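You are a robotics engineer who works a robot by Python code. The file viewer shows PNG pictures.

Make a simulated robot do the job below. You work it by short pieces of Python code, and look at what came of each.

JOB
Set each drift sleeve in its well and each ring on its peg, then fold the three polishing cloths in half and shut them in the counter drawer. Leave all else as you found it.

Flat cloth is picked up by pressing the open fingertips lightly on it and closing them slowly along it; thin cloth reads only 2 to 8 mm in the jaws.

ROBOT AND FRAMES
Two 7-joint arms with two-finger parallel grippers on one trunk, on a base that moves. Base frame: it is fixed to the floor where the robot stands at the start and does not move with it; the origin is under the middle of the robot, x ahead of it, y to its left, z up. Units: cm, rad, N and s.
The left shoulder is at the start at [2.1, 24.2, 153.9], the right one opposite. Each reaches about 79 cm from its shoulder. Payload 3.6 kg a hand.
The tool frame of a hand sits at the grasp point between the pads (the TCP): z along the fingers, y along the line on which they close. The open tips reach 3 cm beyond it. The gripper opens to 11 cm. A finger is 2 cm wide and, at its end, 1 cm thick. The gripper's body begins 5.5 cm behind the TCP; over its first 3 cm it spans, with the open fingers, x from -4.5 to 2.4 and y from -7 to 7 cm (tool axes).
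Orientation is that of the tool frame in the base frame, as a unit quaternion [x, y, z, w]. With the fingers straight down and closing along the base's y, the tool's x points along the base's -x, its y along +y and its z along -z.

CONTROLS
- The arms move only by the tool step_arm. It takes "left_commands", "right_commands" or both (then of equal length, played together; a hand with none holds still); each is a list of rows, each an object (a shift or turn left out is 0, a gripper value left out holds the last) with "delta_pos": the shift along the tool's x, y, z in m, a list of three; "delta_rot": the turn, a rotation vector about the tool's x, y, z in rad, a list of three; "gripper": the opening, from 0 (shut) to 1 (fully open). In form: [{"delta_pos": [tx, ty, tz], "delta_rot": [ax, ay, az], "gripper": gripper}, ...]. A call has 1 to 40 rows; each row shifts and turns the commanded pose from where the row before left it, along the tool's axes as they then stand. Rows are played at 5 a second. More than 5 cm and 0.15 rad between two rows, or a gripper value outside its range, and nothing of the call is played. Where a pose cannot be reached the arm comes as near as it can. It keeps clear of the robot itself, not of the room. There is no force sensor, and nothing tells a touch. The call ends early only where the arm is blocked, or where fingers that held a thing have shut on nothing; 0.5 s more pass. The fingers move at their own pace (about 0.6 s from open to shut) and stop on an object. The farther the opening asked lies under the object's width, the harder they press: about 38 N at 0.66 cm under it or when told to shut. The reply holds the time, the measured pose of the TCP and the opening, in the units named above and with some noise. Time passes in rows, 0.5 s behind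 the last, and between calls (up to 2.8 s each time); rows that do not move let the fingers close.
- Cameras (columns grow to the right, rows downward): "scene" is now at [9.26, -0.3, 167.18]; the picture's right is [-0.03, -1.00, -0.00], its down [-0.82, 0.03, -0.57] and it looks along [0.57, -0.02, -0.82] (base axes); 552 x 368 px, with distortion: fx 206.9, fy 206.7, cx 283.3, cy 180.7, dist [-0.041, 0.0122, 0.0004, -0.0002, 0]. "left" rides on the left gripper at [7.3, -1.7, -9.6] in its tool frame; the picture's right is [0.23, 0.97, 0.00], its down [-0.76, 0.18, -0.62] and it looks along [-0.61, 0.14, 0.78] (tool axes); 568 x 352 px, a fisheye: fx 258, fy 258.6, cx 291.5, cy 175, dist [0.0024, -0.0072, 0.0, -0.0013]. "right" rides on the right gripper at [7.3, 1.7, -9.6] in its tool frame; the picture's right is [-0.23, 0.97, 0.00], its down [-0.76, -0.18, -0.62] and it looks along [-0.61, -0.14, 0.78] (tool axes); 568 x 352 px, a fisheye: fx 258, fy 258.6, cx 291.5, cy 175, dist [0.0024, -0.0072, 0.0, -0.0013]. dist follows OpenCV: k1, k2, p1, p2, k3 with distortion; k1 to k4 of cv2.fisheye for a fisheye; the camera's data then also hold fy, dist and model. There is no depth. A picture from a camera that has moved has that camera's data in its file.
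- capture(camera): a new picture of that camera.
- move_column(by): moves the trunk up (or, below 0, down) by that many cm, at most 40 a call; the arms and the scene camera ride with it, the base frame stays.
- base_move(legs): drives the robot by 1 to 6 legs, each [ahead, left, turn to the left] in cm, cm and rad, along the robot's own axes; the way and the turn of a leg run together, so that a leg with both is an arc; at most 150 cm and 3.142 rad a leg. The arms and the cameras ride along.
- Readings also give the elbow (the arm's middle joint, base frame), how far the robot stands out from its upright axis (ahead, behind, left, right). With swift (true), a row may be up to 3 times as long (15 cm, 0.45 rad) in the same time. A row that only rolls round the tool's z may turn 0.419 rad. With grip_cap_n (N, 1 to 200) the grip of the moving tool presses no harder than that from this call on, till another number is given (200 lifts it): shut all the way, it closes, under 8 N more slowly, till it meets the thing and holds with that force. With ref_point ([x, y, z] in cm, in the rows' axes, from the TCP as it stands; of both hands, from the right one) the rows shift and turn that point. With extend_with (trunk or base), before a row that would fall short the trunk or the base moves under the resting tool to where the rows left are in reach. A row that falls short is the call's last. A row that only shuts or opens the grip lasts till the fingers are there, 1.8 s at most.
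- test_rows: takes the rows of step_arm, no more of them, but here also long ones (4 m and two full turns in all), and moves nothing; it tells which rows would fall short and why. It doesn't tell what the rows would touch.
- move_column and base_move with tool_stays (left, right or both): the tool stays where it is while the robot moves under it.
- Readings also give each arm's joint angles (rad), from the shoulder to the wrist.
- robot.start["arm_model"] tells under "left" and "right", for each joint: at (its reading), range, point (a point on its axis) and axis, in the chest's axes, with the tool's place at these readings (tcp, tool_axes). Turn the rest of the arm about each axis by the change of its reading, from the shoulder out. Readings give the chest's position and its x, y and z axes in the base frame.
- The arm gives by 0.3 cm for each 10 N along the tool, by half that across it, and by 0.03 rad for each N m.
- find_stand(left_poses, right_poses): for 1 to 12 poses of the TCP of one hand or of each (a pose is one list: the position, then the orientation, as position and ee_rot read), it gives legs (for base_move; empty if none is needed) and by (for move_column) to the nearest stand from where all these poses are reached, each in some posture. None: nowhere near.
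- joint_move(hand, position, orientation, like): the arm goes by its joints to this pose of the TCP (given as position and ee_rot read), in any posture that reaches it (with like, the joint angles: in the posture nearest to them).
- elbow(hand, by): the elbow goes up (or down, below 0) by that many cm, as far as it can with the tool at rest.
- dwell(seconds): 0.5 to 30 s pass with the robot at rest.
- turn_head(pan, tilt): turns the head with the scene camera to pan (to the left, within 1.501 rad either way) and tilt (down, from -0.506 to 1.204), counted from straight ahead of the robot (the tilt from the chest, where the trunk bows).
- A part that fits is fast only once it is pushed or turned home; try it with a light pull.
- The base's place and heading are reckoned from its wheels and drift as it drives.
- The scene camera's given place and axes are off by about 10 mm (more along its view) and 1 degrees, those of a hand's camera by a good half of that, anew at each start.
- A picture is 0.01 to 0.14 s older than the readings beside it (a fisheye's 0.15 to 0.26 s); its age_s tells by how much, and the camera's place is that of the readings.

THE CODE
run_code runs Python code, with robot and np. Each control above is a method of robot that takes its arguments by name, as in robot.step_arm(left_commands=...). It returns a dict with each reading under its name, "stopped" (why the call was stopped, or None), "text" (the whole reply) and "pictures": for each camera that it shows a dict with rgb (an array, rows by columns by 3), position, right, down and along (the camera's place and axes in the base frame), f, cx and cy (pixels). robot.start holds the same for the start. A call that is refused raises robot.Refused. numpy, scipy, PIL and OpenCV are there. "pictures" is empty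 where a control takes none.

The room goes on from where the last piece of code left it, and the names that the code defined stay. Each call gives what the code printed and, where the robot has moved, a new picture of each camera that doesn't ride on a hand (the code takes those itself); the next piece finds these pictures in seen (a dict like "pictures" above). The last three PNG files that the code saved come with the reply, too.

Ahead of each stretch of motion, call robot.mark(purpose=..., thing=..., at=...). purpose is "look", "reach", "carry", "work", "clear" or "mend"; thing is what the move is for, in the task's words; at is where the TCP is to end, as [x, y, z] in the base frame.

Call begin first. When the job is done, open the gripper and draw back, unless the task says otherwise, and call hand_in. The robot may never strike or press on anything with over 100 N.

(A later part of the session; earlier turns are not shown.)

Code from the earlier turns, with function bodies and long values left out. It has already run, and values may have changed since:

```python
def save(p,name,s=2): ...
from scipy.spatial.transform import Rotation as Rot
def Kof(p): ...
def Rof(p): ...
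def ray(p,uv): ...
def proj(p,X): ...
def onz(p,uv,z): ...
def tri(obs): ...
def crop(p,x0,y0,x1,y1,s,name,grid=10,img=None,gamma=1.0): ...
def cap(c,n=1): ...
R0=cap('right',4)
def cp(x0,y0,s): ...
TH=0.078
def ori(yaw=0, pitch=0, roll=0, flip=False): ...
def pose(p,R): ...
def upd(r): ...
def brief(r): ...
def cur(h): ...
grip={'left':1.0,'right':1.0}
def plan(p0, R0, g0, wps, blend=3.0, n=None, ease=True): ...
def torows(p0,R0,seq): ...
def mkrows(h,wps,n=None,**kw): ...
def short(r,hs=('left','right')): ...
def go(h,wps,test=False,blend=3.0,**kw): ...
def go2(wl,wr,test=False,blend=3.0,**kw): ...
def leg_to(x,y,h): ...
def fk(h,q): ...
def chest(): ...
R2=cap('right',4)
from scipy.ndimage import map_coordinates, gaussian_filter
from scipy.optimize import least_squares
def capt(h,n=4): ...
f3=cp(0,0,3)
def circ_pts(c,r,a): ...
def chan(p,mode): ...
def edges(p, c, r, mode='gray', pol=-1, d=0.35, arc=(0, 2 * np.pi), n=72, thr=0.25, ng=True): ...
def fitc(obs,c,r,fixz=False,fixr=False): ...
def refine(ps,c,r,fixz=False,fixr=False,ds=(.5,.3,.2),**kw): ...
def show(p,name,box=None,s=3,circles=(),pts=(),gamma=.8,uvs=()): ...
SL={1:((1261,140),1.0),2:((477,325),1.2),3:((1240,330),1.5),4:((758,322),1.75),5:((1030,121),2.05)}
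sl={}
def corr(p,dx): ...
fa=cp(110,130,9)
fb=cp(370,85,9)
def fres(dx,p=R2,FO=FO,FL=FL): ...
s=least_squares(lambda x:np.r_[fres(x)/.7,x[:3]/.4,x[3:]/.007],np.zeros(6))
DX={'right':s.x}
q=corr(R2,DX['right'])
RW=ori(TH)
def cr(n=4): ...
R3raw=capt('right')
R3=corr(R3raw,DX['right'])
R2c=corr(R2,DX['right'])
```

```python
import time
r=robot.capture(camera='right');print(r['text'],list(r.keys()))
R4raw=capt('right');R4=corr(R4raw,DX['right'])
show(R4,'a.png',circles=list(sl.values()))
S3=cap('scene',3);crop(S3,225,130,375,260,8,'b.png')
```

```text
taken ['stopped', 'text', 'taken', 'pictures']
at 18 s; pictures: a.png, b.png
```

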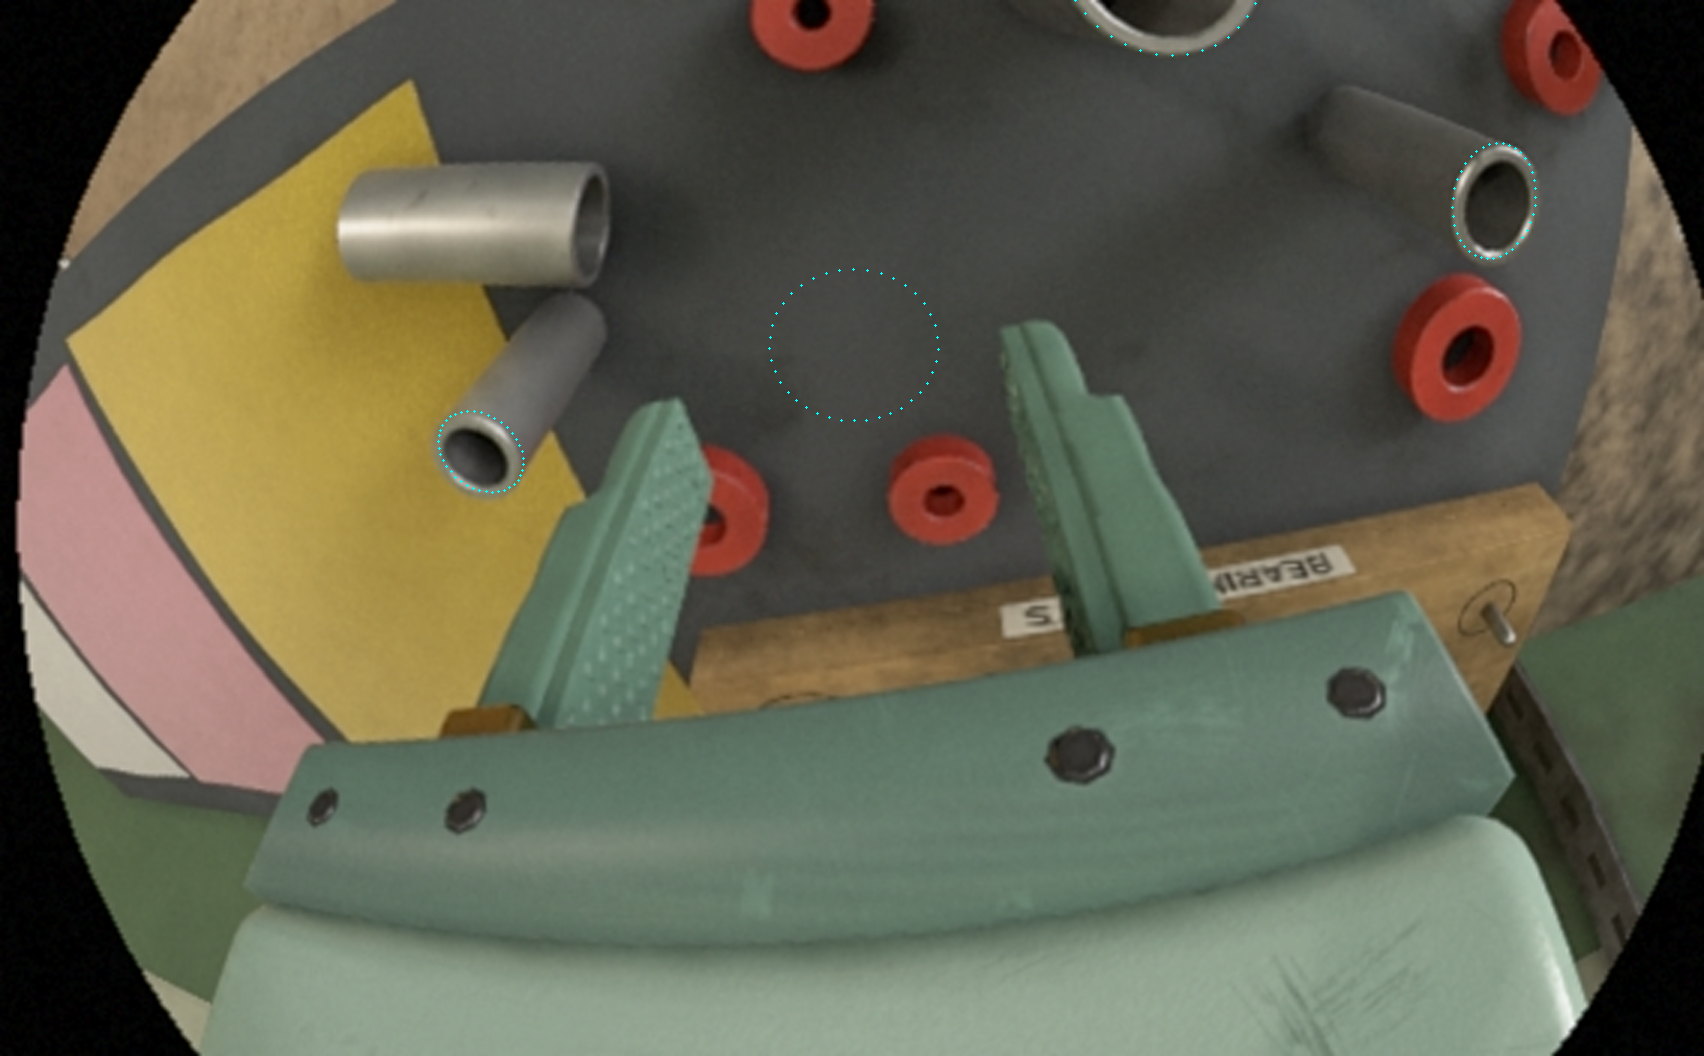

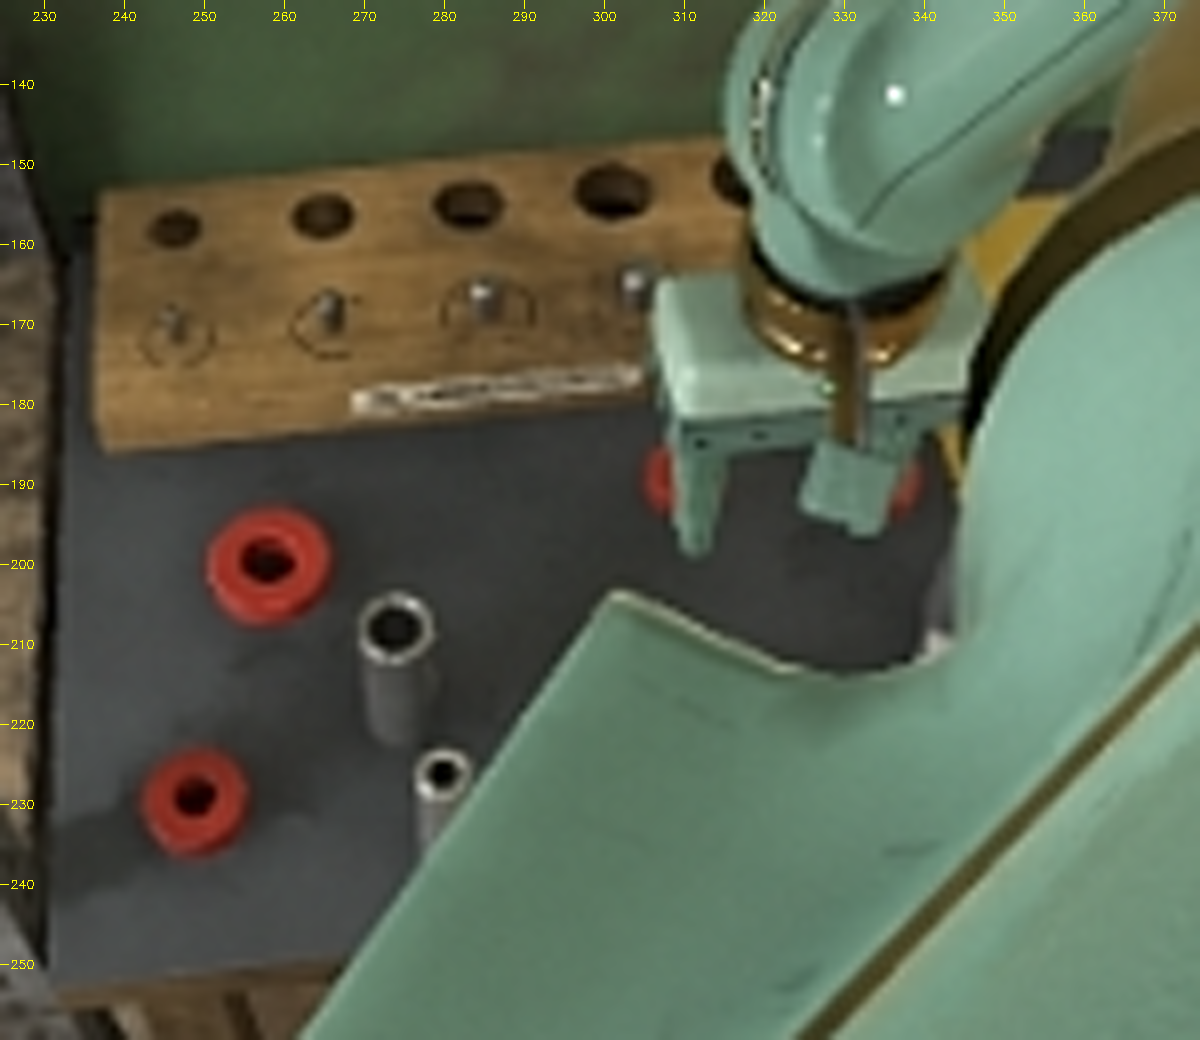

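```python
for k in (2,3,5):
    c,r,e,n,o=refine([R2c,R4],*sl[k]);print('sleeve',k,c,round(r,3),round(e,2),n)
for k,(a,b) in {1:((800,82),(812,12)),2:((793,455),(944,499)),3:((1376,239),(1565,54))}.items(): print('ring',k,tri([(R2c,f3(*a)),(R4,f3(*b))]))
print('yellow nl',tri([(R2c,f3(495,27)),(R4,f3(412,80))]))
print('yellow nr',tri([(R2c,f3(113,126)),(R4,f3(67,341))]))
print('label',tri([(R2c,f3(815,552)),(R4,f3(1001,604))]),tri([(R2c,f3(1104,593)),(R4,f3(1356,571))]))
print('lying ends',onz(R4,[f3(589,225),f3(352,226)],82.8))
print('ring5',onz(R4,f3(1467,353),82.8))
for z in (84,84.5,85):
  print(z,onz(S3,[cp(225,130,8)(*u) for u in [(175,229),(323,216),(469,204),(613,191),(177,337),(328,325)]],z))
```

```text
sleeve 2 [ 71.088 -29.878  89.628] 1.138 0.18 86
sleeve 3 [67.672 -5.15  89.105] 1.467 0.23 101
sleeve 5 [ 62.819 -13.841  89.138] 2.006 0.18 85
ring 1 (array([ 63.469, -20.745,  83.029]), [0.02, 0.02])
ring 2 (array([ 78.951, -19.138,  83.129]), [0.03, 0.03])
ring 3 (array([63.664,  2.998, 83.553]), [0.03, 0.03])
yellow nl (array([ 61.988, -32.767,  81.952]), [0.03, 0.03])
yellow nr (array([ 63.883, -56.103,  82.769]), [0.14, 0.14])
label (array([ 84.634, -17.468,  82.654]), [0.03, 0.03]) (array([83.08 , -3.733, 85.017]), [0.03, 0.03])
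lying ends [[ 67.975 -28.087  82.8  ]
 [ 65.644 -36.139  82.8  ]]
ring5 [[75.284  0.789 82.8  ]]
84 [[ 98.024   4.47   84.   ]
 [ 98.49   -3.453  84.   ]
 [ 98.901 -11.358  84.   ]
 [ 99.414 -19.268  84.   ]
 [ 90.331   4.001  84.   ]
 [ 90.65   -3.646  84.   ]]
84.5 [[ 97.525   4.377  84.5  ]
 [ 97.986  -3.484  84.5  ]
 [ 98.395 -11.326  84.5  ]
 [ 98.903 -19.174  84.5  ]
 [ 89.892   3.911  84.5  ]
 [ 90.208  -3.675  84.5  ]]
85 [[ 97.025   4.284  85.   ]
 [ 97.483  -3.514  85.   ]
 [ 97.888 -11.295  85.   ]
 [ 98.393 -19.08   85.   ]
 [ 89.453   3.822  85.   ]
 [ 89.767  -3.704  85.   ]]
at 18 s; pictures: none, as the robot has not moved
```

```python
robot.mark(purpose='reach',thing='drift sleeve (2.4 cm)',at=[71.3,-30.1,88.8])
go('right',[dict(p=[71.3,-30.1,94.5],R=RW,g=4.6/11,v=3)])
R5raw=capt('right');R5=corr(R5raw,DX['right'])
c,r,e,n,o=refine([R2c,R4,R5],*sl[2]);print(c,r,e,n)
c,r,e,n,o=refine([R4,R5],*sl[2]);print(c,r,e,n)
def tipspts(p): return [p['tcp']+p['Rt']@np.array([x,y*p['open']/2,3]) for x in(-1,1) for y in(-1,1)]
show(R5,'a.png',circles=[(c,r),((c[0],c[1],81.3),r)],pts=tipspts(R5))
```

```text
t 20.0 stopped: None ["right joints allow a turn about the tool's z of: [1.571, -6.283]"]
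  right [71.35, -30.1, 94.63] [-0.039, 0.999, -0.002, 0.0] open 4.48 elbow [67.39, -42.9, 139.3] q [0.702, 1.915, -1.789, 2.161, 1.189, -0.614, 1.541]
[ 71.362 -30.153  89.216] 1.164617931487617 0.4250828095139998 142
[ 71.368 -30.164  89.211] 1.1634436174272695 0.3125185272344315 99
at 20 s; pictures: scene, a.png
```

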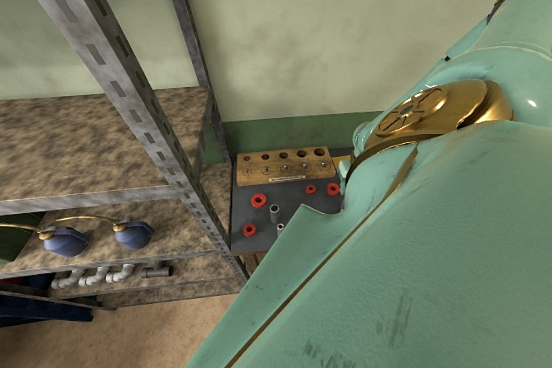

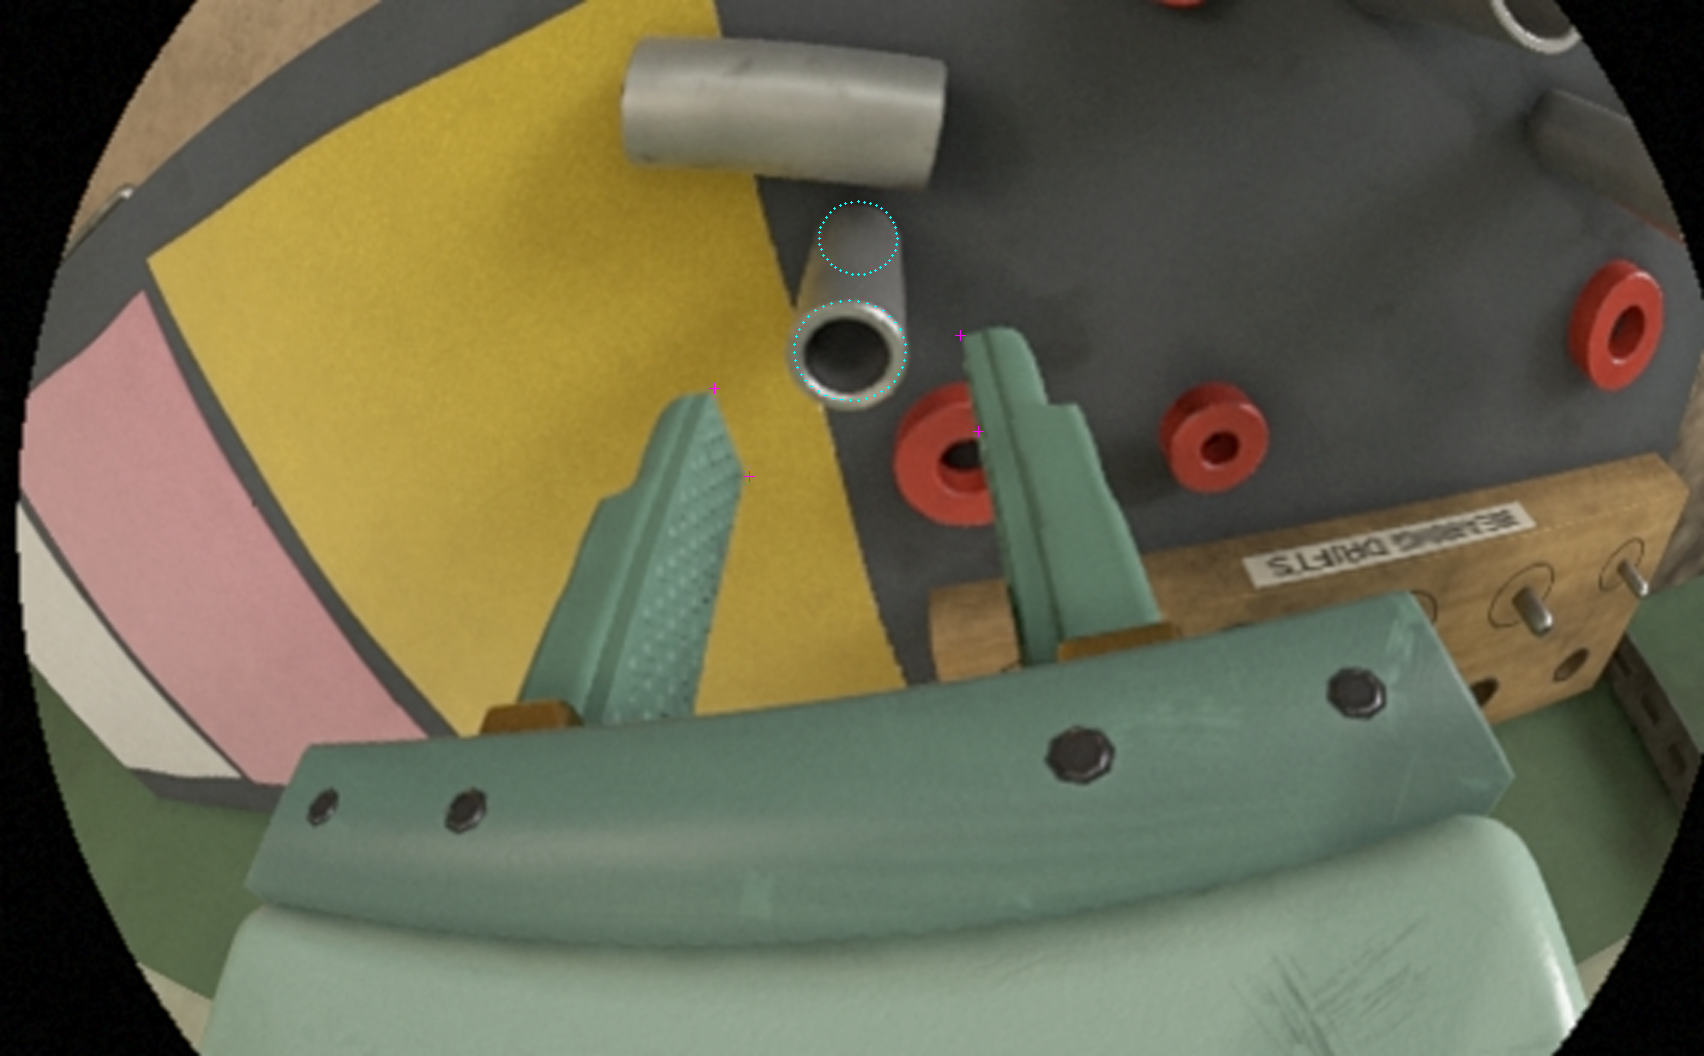

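```python
S4=cap('scene',6)
go('right',[dict(p=[71.4,-30.2,88.8],v=2.5)])
R6raw=capt('right',2)
def setgrip(h,g,n=1,**kw):
    r=upd(robot.step_arm(**{h+'_commands':[{'gripper':float(g)}]*n},**kw));grip[h]=g;short(r,(h,));return r
setgrip('right',0,grip_cap_n=20)
R7raw=capt('right');R7=corr(R7raw,DX['right'])
t=R7['tcp']
show(R7,'a.png',circles=[((t[0],t[1],89.2),1.2),((t[0],t[1],81.3),1.2)],pts=tipspts(R7))
crop(S4,225,135,345,200,12,'b.png')
```

```text
t 21.2 stopped: None ["right joints allow a turn about the tool's z of: [1.396, -4.887]"]
  right [71.34, -30.18, 88.77] [-0.038, 0.999, -0.002, -0.001] open 4.48 elbow [70.0, -40.9, 134.72] q [0.702, 1.73, -1.901, 2.004, 0.995, -0.513, 1.695]
t 22.6 stopped: None ["right joints allow a turn about the tool's z of: [1.396, -4.887]"]
  right [71.32, -30.12, 88.78] [-0.038, 0.999, -0.002, -0.002] open 2.4 elbow [69.98, -40.82, 134.59] q [0.702, 1.728, -1.897, 2.004, 0.997, -0.518, 1.698]
at 23 s; pictures: scene, a.png, b.png
```

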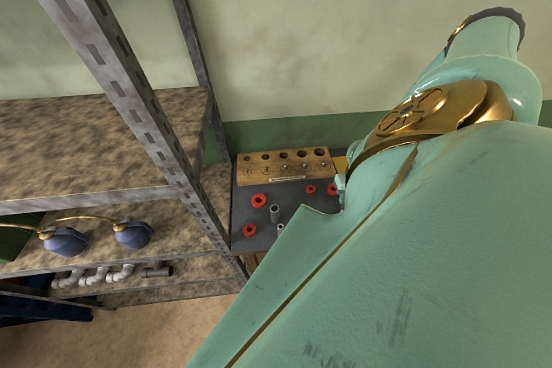

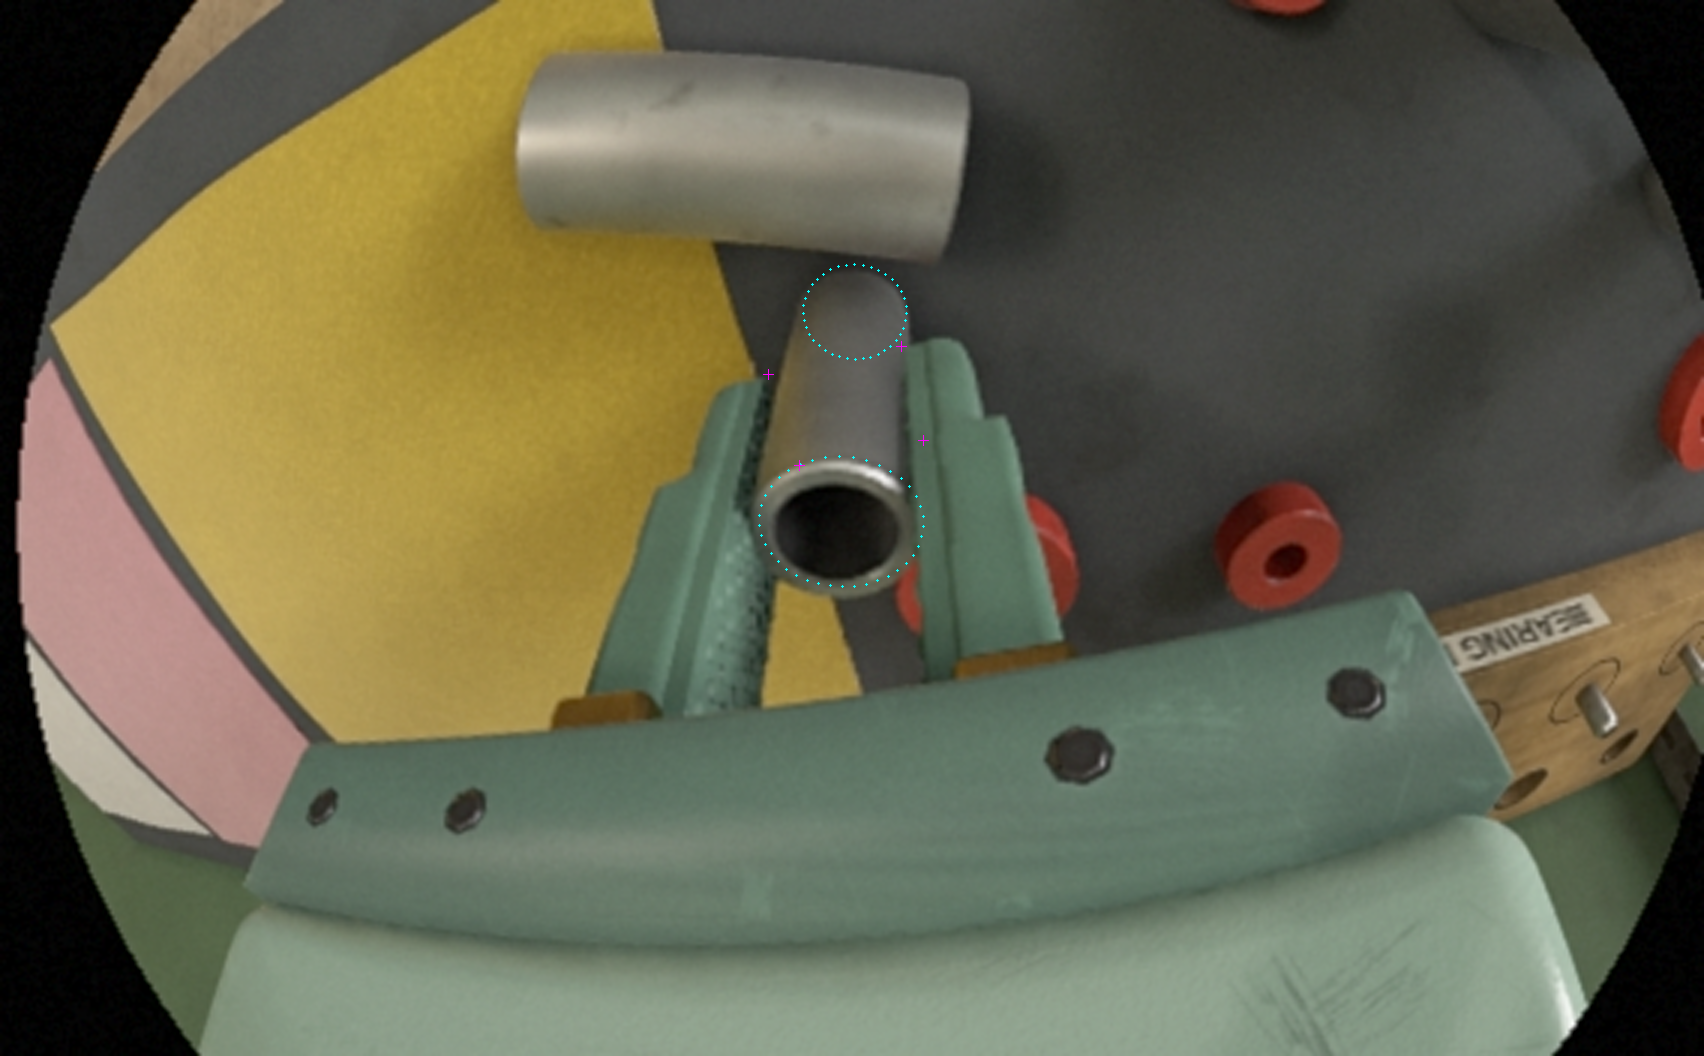

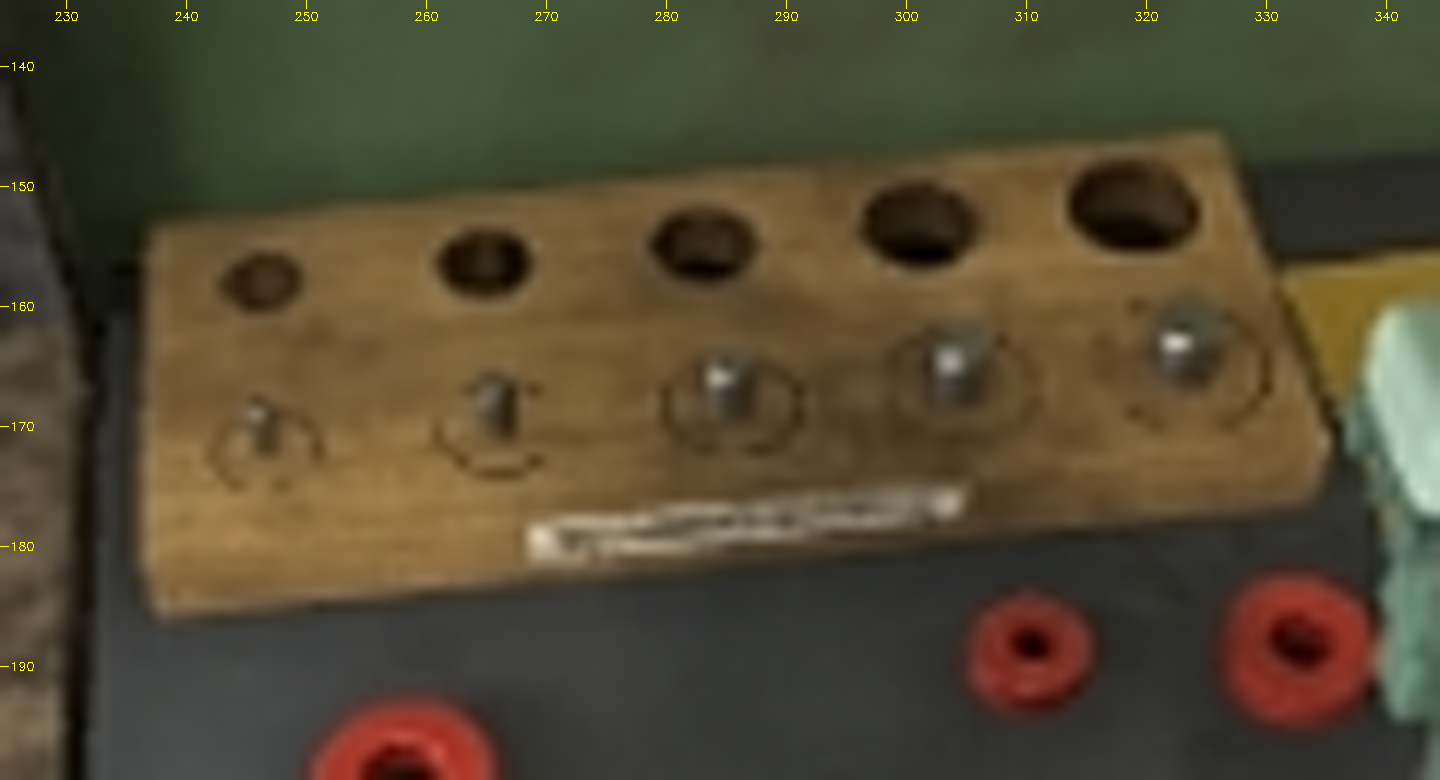

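```python
robot.mark(purpose='carry',thing='drift sleeve (2.4 cm) to its well',at=[94.8,-2.5,89.5])
go('right',[dict(p=[71.8,-30.1,97.5],v=3.5),dict(p=[85,-12,97.5],R=RW)],blend=4)
R8raw=capt('right');R8=corr(R8raw,DX['right'])
show(R8,'a.png')
```

```text
t 25.2 stopped: None ["right joints allow a turn about the tool's z of: [1.396, -4.363]"]
  right [85.0, -12.03, 97.57] [-0.038, 0.999, 0.0, 0.004] open 2.4 elbow [73.61, -35.1, 130.0] q [0.815, 1.471, -1.26, 1.735, 1.759, -1.295, 1.518]
at 25 s; pictures: scene, a.png
```

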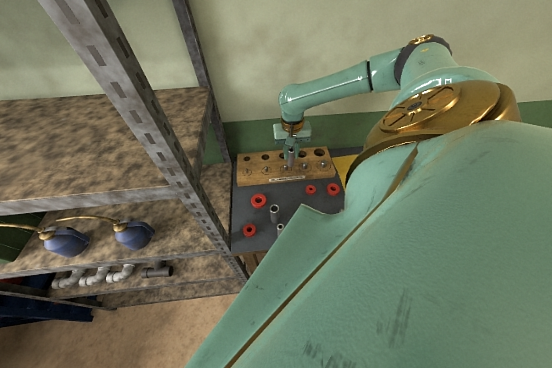

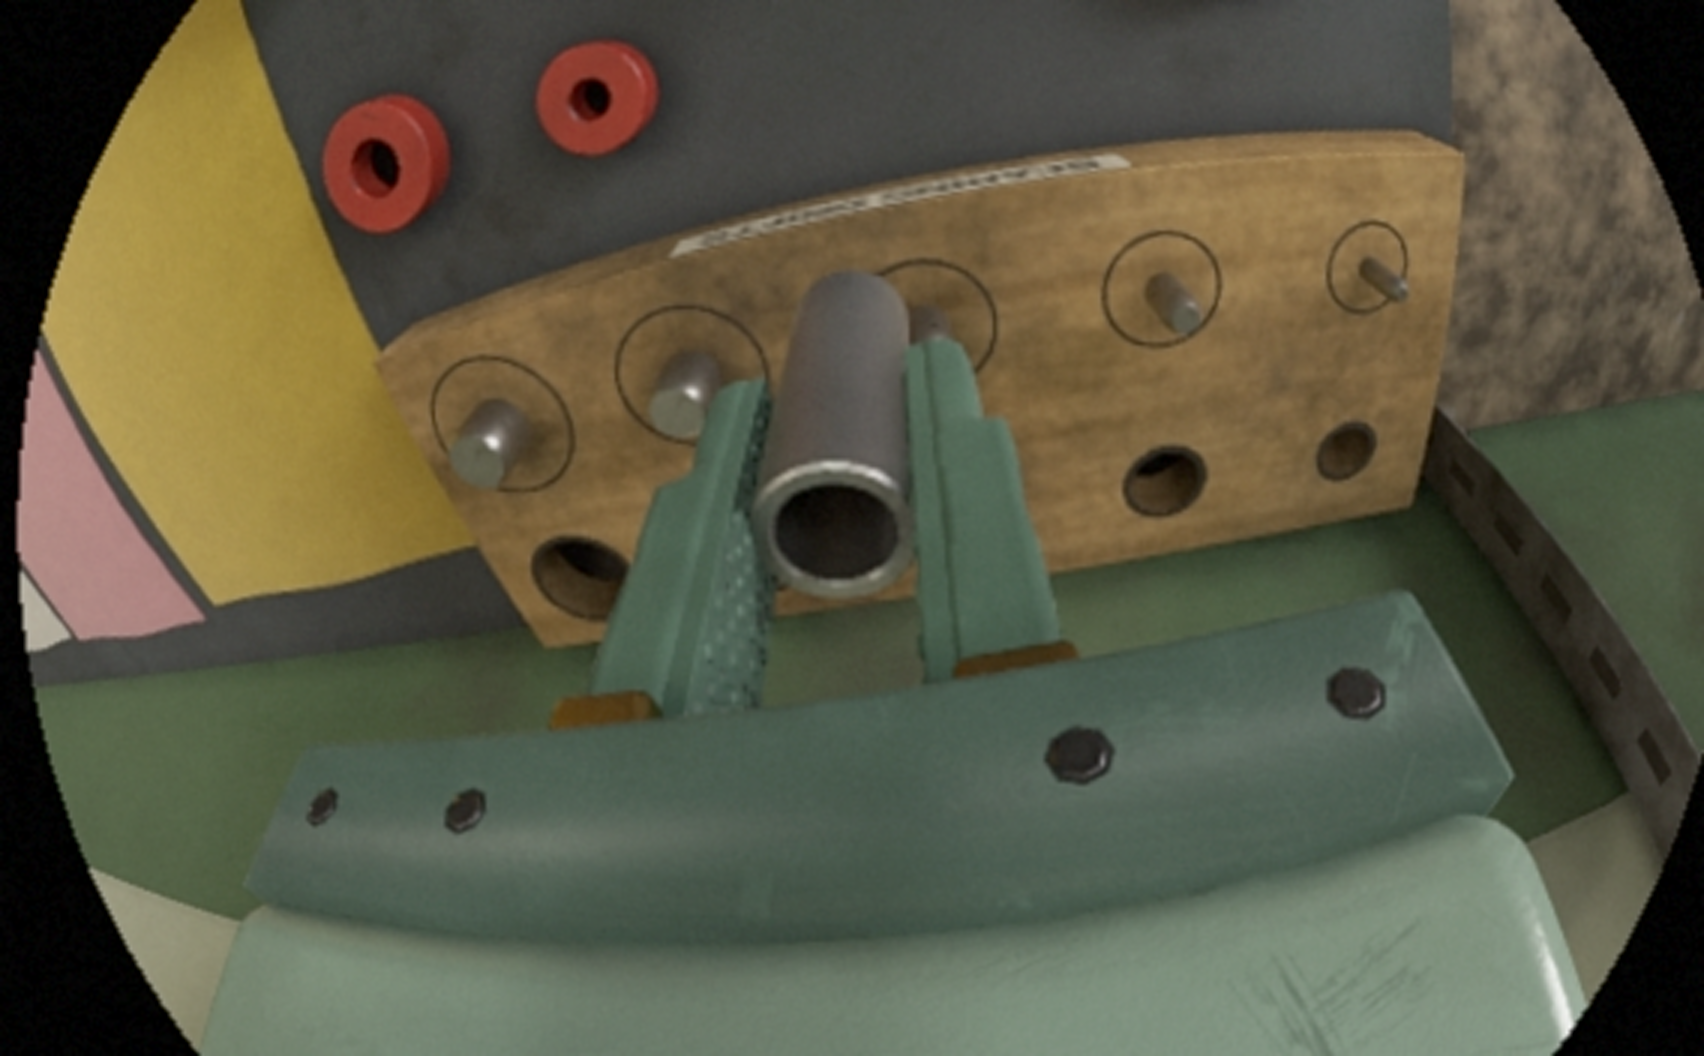

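```python
print('mark1',tri([(R4,f3(1489,608)),(R5,f3(1621,567)),(R8,f3(1368,267))]))
print('mark2',tri([(R2c,f3(1093,655)),(R5,f3(1521,595)),(R7,f3(1585,691)),(R8,f3(1162,288))]))
print('mark4',tri([(R2c,f3(798,636)),(R8,f3(692,373))]))
print('mark5',tri([(R2c,f3(648,622)),(R8,f3(503,424))]))
print('well1',tri([(R5,f3(1572,664)),(R7,f3(1619,746)),(R8,f3(1346,451))]))
print('well2',tri([(R7,f3(1520,789)),(R8,f3(1165,481))]))
print('peg5 top',tri([(R2c,f3(639,654)),(R8,f3(478,465))]))
print('peg2 top',tri([(R5,f3(1541,624)),(R7,f3(1606,725)),(R8,f3(1184,318))]))
print('corner',tri([(R4,f3(1573,525)),(R5,f3(1689,487)),(R8,f3(1463,153))]))
print('far corner',tri([(R5,f3(1593,688)),(R8,f3(1413,505))]))
ZB=84.7
for k,uv,r in [(1,(1346,451),1.25),(2,(1165,481),1.5),(5,(590,580),2.3)]:
    c,r,e,n,o=refine([R8],onz(R8,f3(*uv),ZB)[0],r,fixz=True,pol=1,mode='R');print('well',k,c,r,e,n)
crop(R8,350,60,500,190,9,'a.png')
```

```text
mark1 (array([86.766,  4.67 , 85.404]), [0.2, 0.13, 0.25])
mark2 (array([87.178, -2.88 , 85.34 ]), [0.11, 0.08, 0.08, 0.23])
mark4 (array([ 88.356, -17.89 ,  84.894]), [0.1, 0.1])
mark5 (array([ 88.973, -25.471,  84.698]), [0.11, 0.11])
well1 (array([94.022,  5.042, 85.481]), [0.2, 0.11, 0.26])
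well2 (array([94.646, -2.454, 85.337]), [0.13, 0.13])
peg5 top (array([ 89.126, -25.555,  86.859]), [0.22, 0.22])
peg2 top (array([87.311, -2.808, 87.198]), [0.11, 0.16, 0.27])
corner (array([82.619,  8.483, 85.211]), [0.08, 0.21, 0.28])
far corner (array([96.917,  8.901, 85.859]), [0.16, 0.16])
well 1 [94.887  5.496 84.7  ] 1.410243955124655 0.08745024372518082 72
well 2 [95.348 -2.267 84.7  ] 1.6540905627960494 0.09401411690894354 72
well 5 [ 96.747 -25.31   84.7  ] 2.380442882166837 0.12097844446326503 52
at 25 s; pictures: a.png
```

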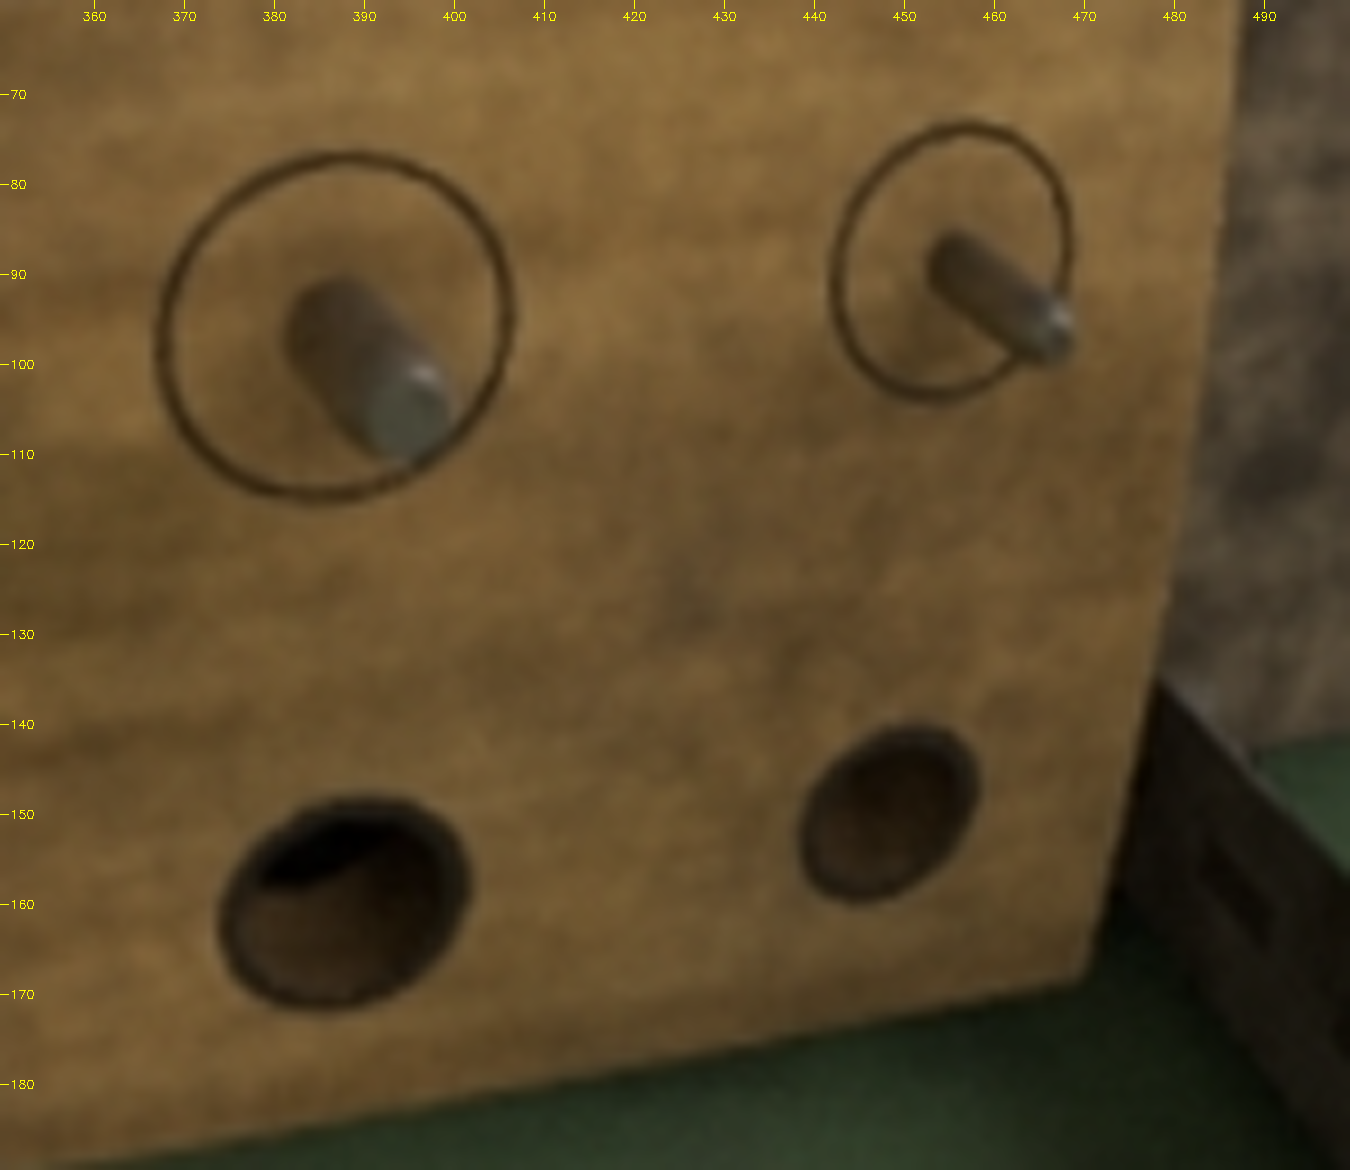

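```python
def ridge(p,c,r,d=.35,n=72):
    I=gaussian_filter(chan(p,'R'),.5);a=np.linspace(0,2*np.pi,n,endpoint=False);rs=np.linspace(r-d,r+d,41)
    UV=np.array([proj(p,circ_pts(c,q,a)) for q in rs]);V=map_coordinates(I,[UV[...,1],UV[...,0]],order=3,mode='nearest')
    k=V.argmin(0);uv=UV[k,np.arange(n)];dep=np.minimum(V[0],V[-1])-V.min(0)
    ok=(k>0)&(k<40)&(dep>8)&(uv[:,0]>2)&(uv[:,1]>2)&(uv[:,0]<565)&(uv[:,1]<349)
    return uv[ok]
def woodmask(p,uv,c,r,off):
    # keep points whose outer neighbour looks like wood
    X=onz(p,uv,c[2]);d=X-c;d[:,2]=0;d/=np.linalg.norm(d,axis=1)[:,None];U=proj(p,c+d*(r+off))
    A=p['rgb'].astype(float);v=np.stack([map_coordinates(A[...,i],[U[:,1],U[:,0]],order=1) for i in range(3)],1)
    return uv[(v[:,0]>v[:,1]*1.12)&(v[:,1]>v[:,2]*1.25)&(v[:,0]>55)&(v[:,0]<v[:,1]*1.6)]
# block params: x,y of mark 3, z, yaw, pitch of row, row gap, 5 mark radii, 5 well radii
BP=np.array([87.8,-10.4,85.0,0.07,7.6,7.4,1.75,2.0,2.25,2.5,2.7,1.4,1.63,1.87,2.12,2.37])
def blk(BP,kind,k):
    e=np.array([np.cos(BP[3]),np.sin(BP[3]),0]);l=np.array([-e[1],e[0],0])
    c=BP[:3]+l*(3-k)*BP[4]+(e*BP[5] if kind=='well' else 0)
    return c,BP[5+k] if kind=='mark' else BP[10+k]
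def blk_obs(p,BP,d=.4):
    o=[]
    for kind in('mark','well'):
        for k in range(1,6):
            c,r=blk(BP,kind,k)
            uv=ridge(p,c,r,d) if kind=='mark' else edges(p,c,r,mode='R',pol=1,d=d,thr=.4)
            if len(uv)>5: uv=woodmask(p,uv,c,r,.35)
            if len(uv)>12: o.append((kind,k,uv))
    return o
def cres(p,uv,c,r):
    X=onz(p,uv,c[2]);d=X[:,:2]-c[:2];a=np.arctan2(d[:,1],d[:,0])
    U=proj(p,circ_pts(c,r,a));Tn=proj(p,circ_pts(c,r,a+.01))-U;Tn/=np.linalg.norm(Tn,axis=1)[:,None];e=uv-U
    return e[:,0]*Tn[:,1]-e[:,1]*Tn[:,0]
def BA(raws,BP,dx,ds=(.6,.35,.25),sp=.12,sr=.003,fixdx=False,E=None):
    n=len(raws);E=np.zeros((n,6)) if E is None else E
    BP0=BP.copy();dx0=dx.copy()
    for d in ds:
        obs=[blk_obs(corr(p,dx+E[i]),BP,d) for i,p in enumerate(raws)]
        def res(x):
            B=x[:16];D=x[16:22];EE=x[22:].reshape(n,6);o=[]
            for i,p in enumerate(raws):
                q=corr(p,D+EE[i])
                for kind,k,uv in obs[i]: o.append(cres(q,uv,*blk(B,kind,k)))
            o=np.concatenate(o);o=np.sign(o)*np.sqrt(np.log1p((o/.4)**2))*.5
            return np.r_[o,fres(D)/.7,D[:3]/.5,D[3:]/.01,(EE[:,:3]/sp).ravel(),(EE[:,3:]/sr).ravel(),(B[6:]-BP0[6:])/.3,(D-dx0)*(1e4 if fixdx else 0)]
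        s=least_squares(res,np.r_[BP,dx,E.ravel()],x_scale='jac');BP=s.x[:16];dx=s.x[16:22];E=s.x[22:].reshape(n,6)
    for i,p in enumerate(raws):
        q=corr(p,dx+E[i]);print(i,E[i],[(kind[0]+str(k),len(uv),round(float(np.median(np.abs(cres(q,uv,*blk(BP,kind,k))))),2)) for kind,k,uv in obs[i]])
    return BP,dx,E
raws=[R2,R4raw,R5raw,R7raw,R8raw]
BP1,dx1,E1=BA(raws,BP,DX['right']);print(BP1,dx1,fres(dx1))
allc=lambda B:[blk(B,kd,k) for kd in('mark','well') for k in range(1,6)]
show(corr(R8raw,dx1+E1[-1]),'a.png',circles=allc(BP1))
show(corr(R5raw,dx1+E1[2]),'b.png',box=(380,130,568,260),s=6,circles=allc(BP1))
```

```text
0 [-0.043 -0.018 -0.031  0.    -0.001  0.   ] [('m2', 34, 0.07), ('m3', 44, 0.06), ('m4', 46, 0.1), ('m5', 50, 0.08), ('w5', 39, 0.18)]
1 [-0.025 -0.018 -0.019 -0.    -0.001  0.001] [('m1', 53, 0.08)]
2 [ 0.011 -0.021  0.069  0.001  0.     0.001] [('m1', 40, 0.08), ('m2', 49, 0.12), ('m3', 18, 0.09), ('w1', 72, 0.15), ('w2', 33, 0.12)]
3 [-0.048 -0.038  0.04   0.    -0.001  0.001] [('m1', 14, 0.15), ('m2', 41, 0.15), ('m3', 18, 0.07), ('w1', 66, 0.15), ('w2', 48, 0.16)]
4 [ 0.108  0.082 -0.062 -0.     0.002 -0.001] [('m1', 65, 0.01), ('m2', 71, 0.1), ('m3', 35, 0.03), ('m4', 56, 0.1), ('m5', 61, 0.09), ('w1', 72, 0.09), ('w2', 72, 0.11), ('w5', 50, 0.08)]
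[ 87.919 -10.451  85.098   0.061   7.571   7.475   1.603   1.903   2.192   2.497   2.788   1.37    1.618   1.87    2.12    2.36 ] [-0.548  0.437  0.31   0.006 -0.     0.003] [ 0.02  -0.784  0.359  1.14   0.157 -0.603  0.139 -0.023 -0.067  0.5  ]
at 25 s; pictures: a.png, b.png
```

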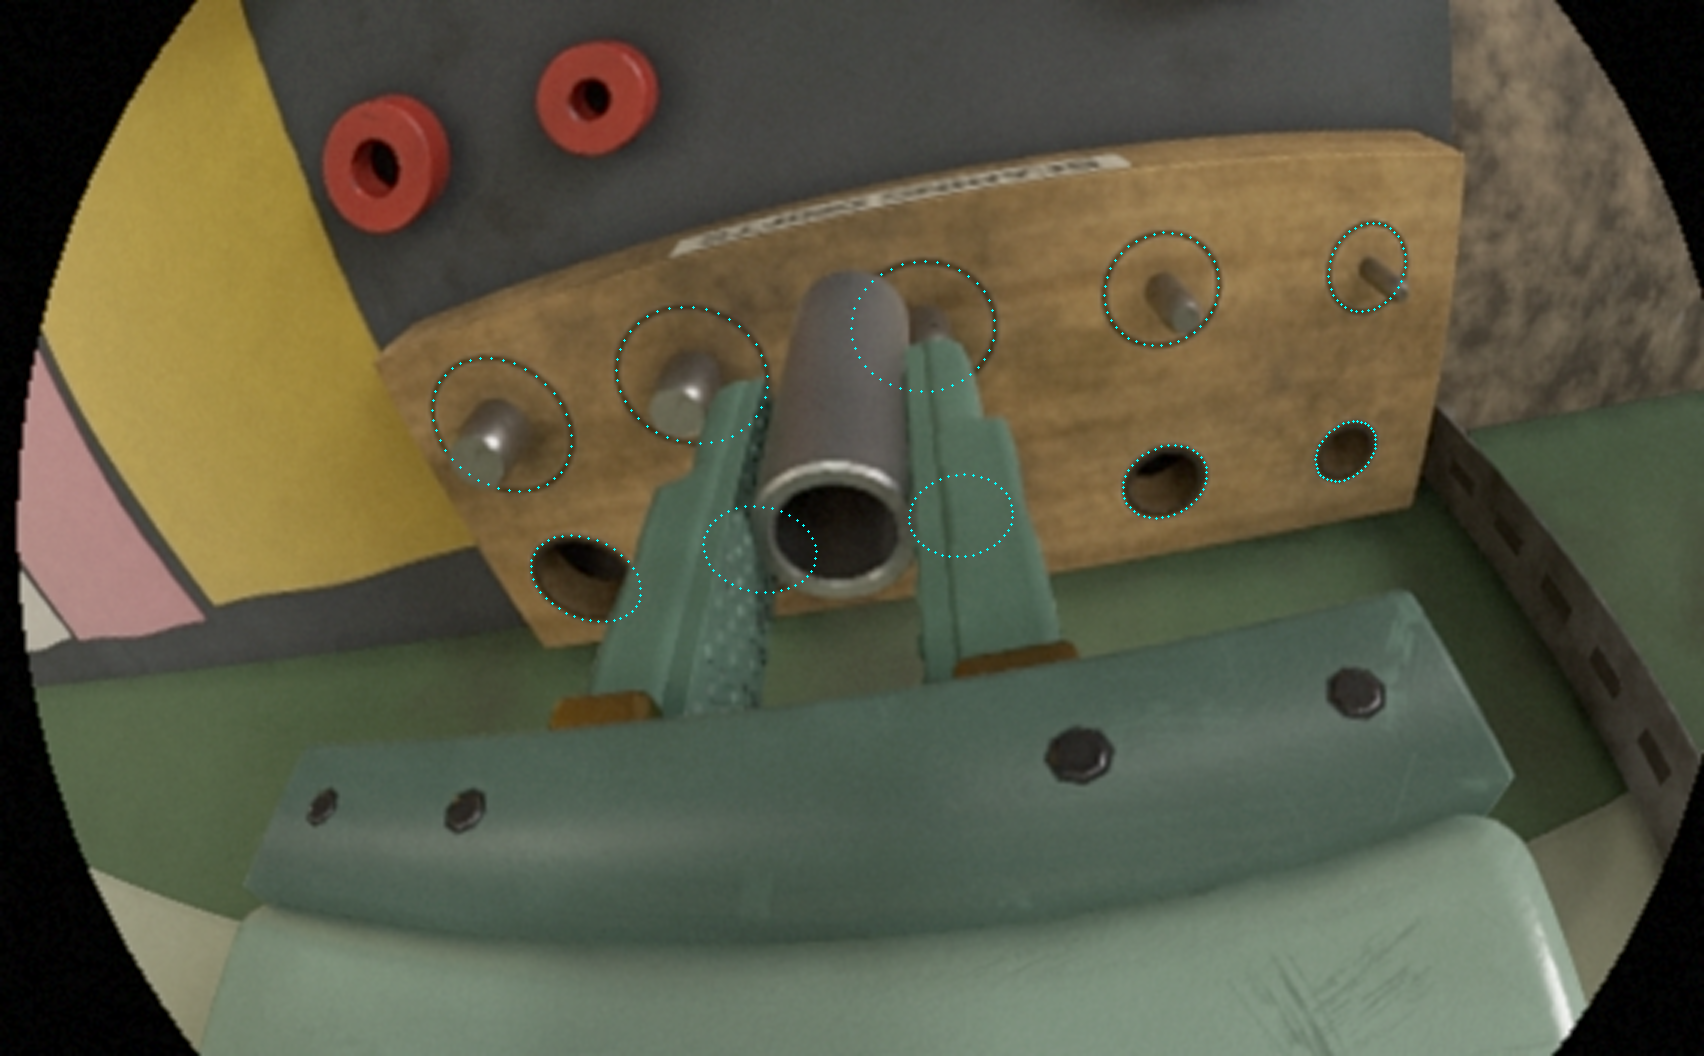

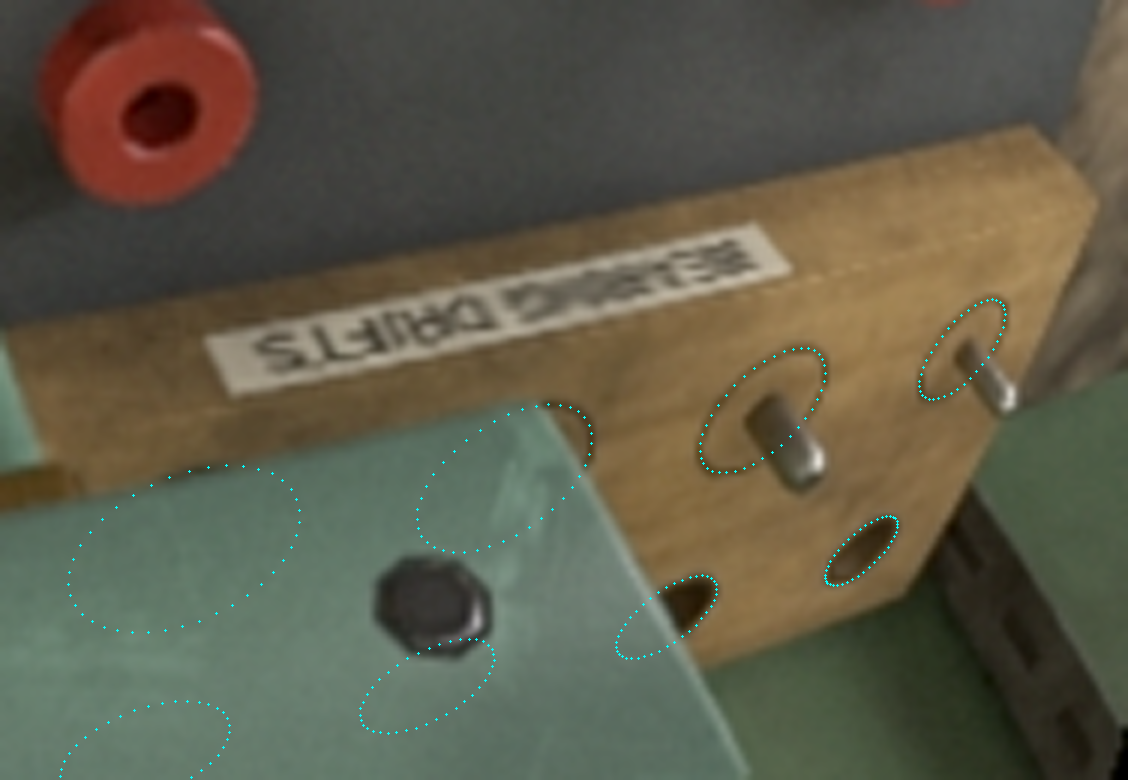

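```python
DX['right']=dx1;BP=BP1
def cyl_model(p,A,u,L,r,nside=14,narc=20):
    # A: centre of end 0, u: unit axis toward end 1. returns 3D outline points with tags
    o=p['position'];w=o-A;w=w-u*(w@u);D=np.linalg.norm(w);e1=w/D;e2=np.cross(u,e1);ph=np.arccos(min(r/D,1))
    out=[];tg=[]
    for sgn in(1,-1):
        for t in np.linspace(.06,.94,nside): out.append(A+u*L*t+r*(np.cos(ph)*e1+sgn*np.sin(ph)*e2));tg.append(('s',sgn,t))
    for end,C,nn in((0,A,-u),(1,A+u*L,u)):
        facing=(o-C)@nn>0
        an=np.linspace(ph,2*np.pi-ph,narc+2)[1:-1] if facing else np.linspace(-ph,ph,narc+2)[1:-1]
        for a in an: out.append(C+r*(np.cos(a)*e1+np.sin(a)*e2));tg.append(('e',end,a))
    return np.array(out),tg
def outline(p,A,u,L,r):
    X,tg=cyl_model(p,A,u,L,r);U=proj(p,X);N=np.zeros_like(U)
    for a,b in((0,14),(14,28),(28,48),(48,68)):
        T=np.gradient(U[a:b],axis=0);T/=np.linalg.norm(T,axis=1)[:,None]+1e-9;N[a:b]=np.c_[T[:,1],-T[:,0]]
    N*=np.sign(((U-proj(p,A+u*L/2))*N).sum(1))[:,None]
    return U,N
def find_edge(p,U,N,w,ng=True,thr=4):
    A=p['rgb'].astype(float);s=np.linspace(-w,w,int(w*16)+1);P=U[None]+s[:,None,None]*N[None]
    V=np.stack([map_coordinates(gaussian_filter(A[...,i],.5),[P[...,1],P[...,0]],order=3,mode='nearest') for i in range(3)],-1)
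    G=np.linalg.norm(np.gradient(V,s,axis=0),axis=-1);k=G.argmax(0);g=G.max(0);E=P[k,np.arange(len(U))]
    ok=(k>0)&(k<len(s)-1)&(g>thr)&(E[:,0]>2)&(E[:,1]>2)&(E[:,0]<565)&(E[:,1]<349)
    if ng:
        gr=gaussian_filter(((A[...,1]-A[...,0]>10)&(A[...,1]-A[...,2]>3)).astype(float),1.2)
        ok&=map_coordinates(gr,[E[:,1],E[:,0]],order=1,mode='nearest')<.08
    return E,ok
def fit_cyl(ps,un,x0,prior,ws=(5,3,2,1.5),extra=None):
    x=np.array(x0,float)
    for w in ws:
        ob=[]
        for p in ps:
            U,N=outline(p,*un(x));E,ok=find_edge(p,U,N,w);ob.append((E,ok))
        def raw(x):
            o=[]
            for p,(E,ok) in zip(ps,ob):
                U,N=outline(p,*un(x));o.append(((E-U)*N).sum(1)[ok])
            if extra: o.append(extra(x))
            return np.concatenate(o)
        def res(x):
            o=raw(x);return np.r_[np.sign(o)*np.sqrt(np.log1p((o/.5)**2)),(x-x0)/prior]
        x=least_squares(res,x).x
    return x,float(np.median(np.abs(raw(x)))),[E[ok] for E,ok in ob]
def unL(x): return np.array(x[:3]),np.array([np.cos(x[3])*np.cos(x[6]),np.sin(x[3])*np.cos(x[6]),np.sin(x[6])]),x[4],x[5]
ps=[corr(raws[i],dx1+E1[i]) for i in(1,2,3)]
xl,e,Es=fit_cyl(ps,unL,np.array([67.9,-28.0,83.2,np.arctan2(-8,-2.3),8,1.75,0]),np.array([2,2,2,.5,1,.3,.1]),ws=(7,5,3,2,1.5));print(xl,e,[len(a) for a in Es])
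show(ps[2],'a.png',box=(150,0,350,110),s=6,uvs=list(outline(ps[2],*unL(xl))[0]))
def held(p,r,L,x0=None,rin=None):
    # x: top centre in the tool frame (3), tilt (2), r, inner radius
    def un(x):
        u=np.array([x[3],x[4],1.]);u/=np.linalg.norm(u);return p['tcp']+p['Rt']@x[:3],p['Rt']@u,L,x[5]
    x0=np.array([0,0,-.5,0,0,r]) if x0 is None else x0
    x,e,Es=fit_cyl([p],un,x0,np.array([.4,.2,.3,.03,.01,.01]),ws=(4,3,2,1.5))
    A,u,_,_=un(x);b=p['Rt'].T@(A+u*L-p['tcp'])
    return x,b,e,Es[0],outline(p,*un(x))[0]
q=corr(R8raw,dx1);x,b,e,Eo,U=held(q,1.25,xl[4]);print(x,b,e,len(Eo))
show(q,'b.png',box=(230,80,330,210),s=8,uvs=list(U))
```

```text
[ 67.864 -27.763  83.536  -1.864   7.446   1.761   0.017] 0.259308641593482 [68, 67, 65]
[ 0.049 -0.025 -0.662 -0.004  0.001  1.251] [ 0.021 -0.021  6.784] 0.23765051166865708 48
at 25 s; pictures: a.png, b.png
```

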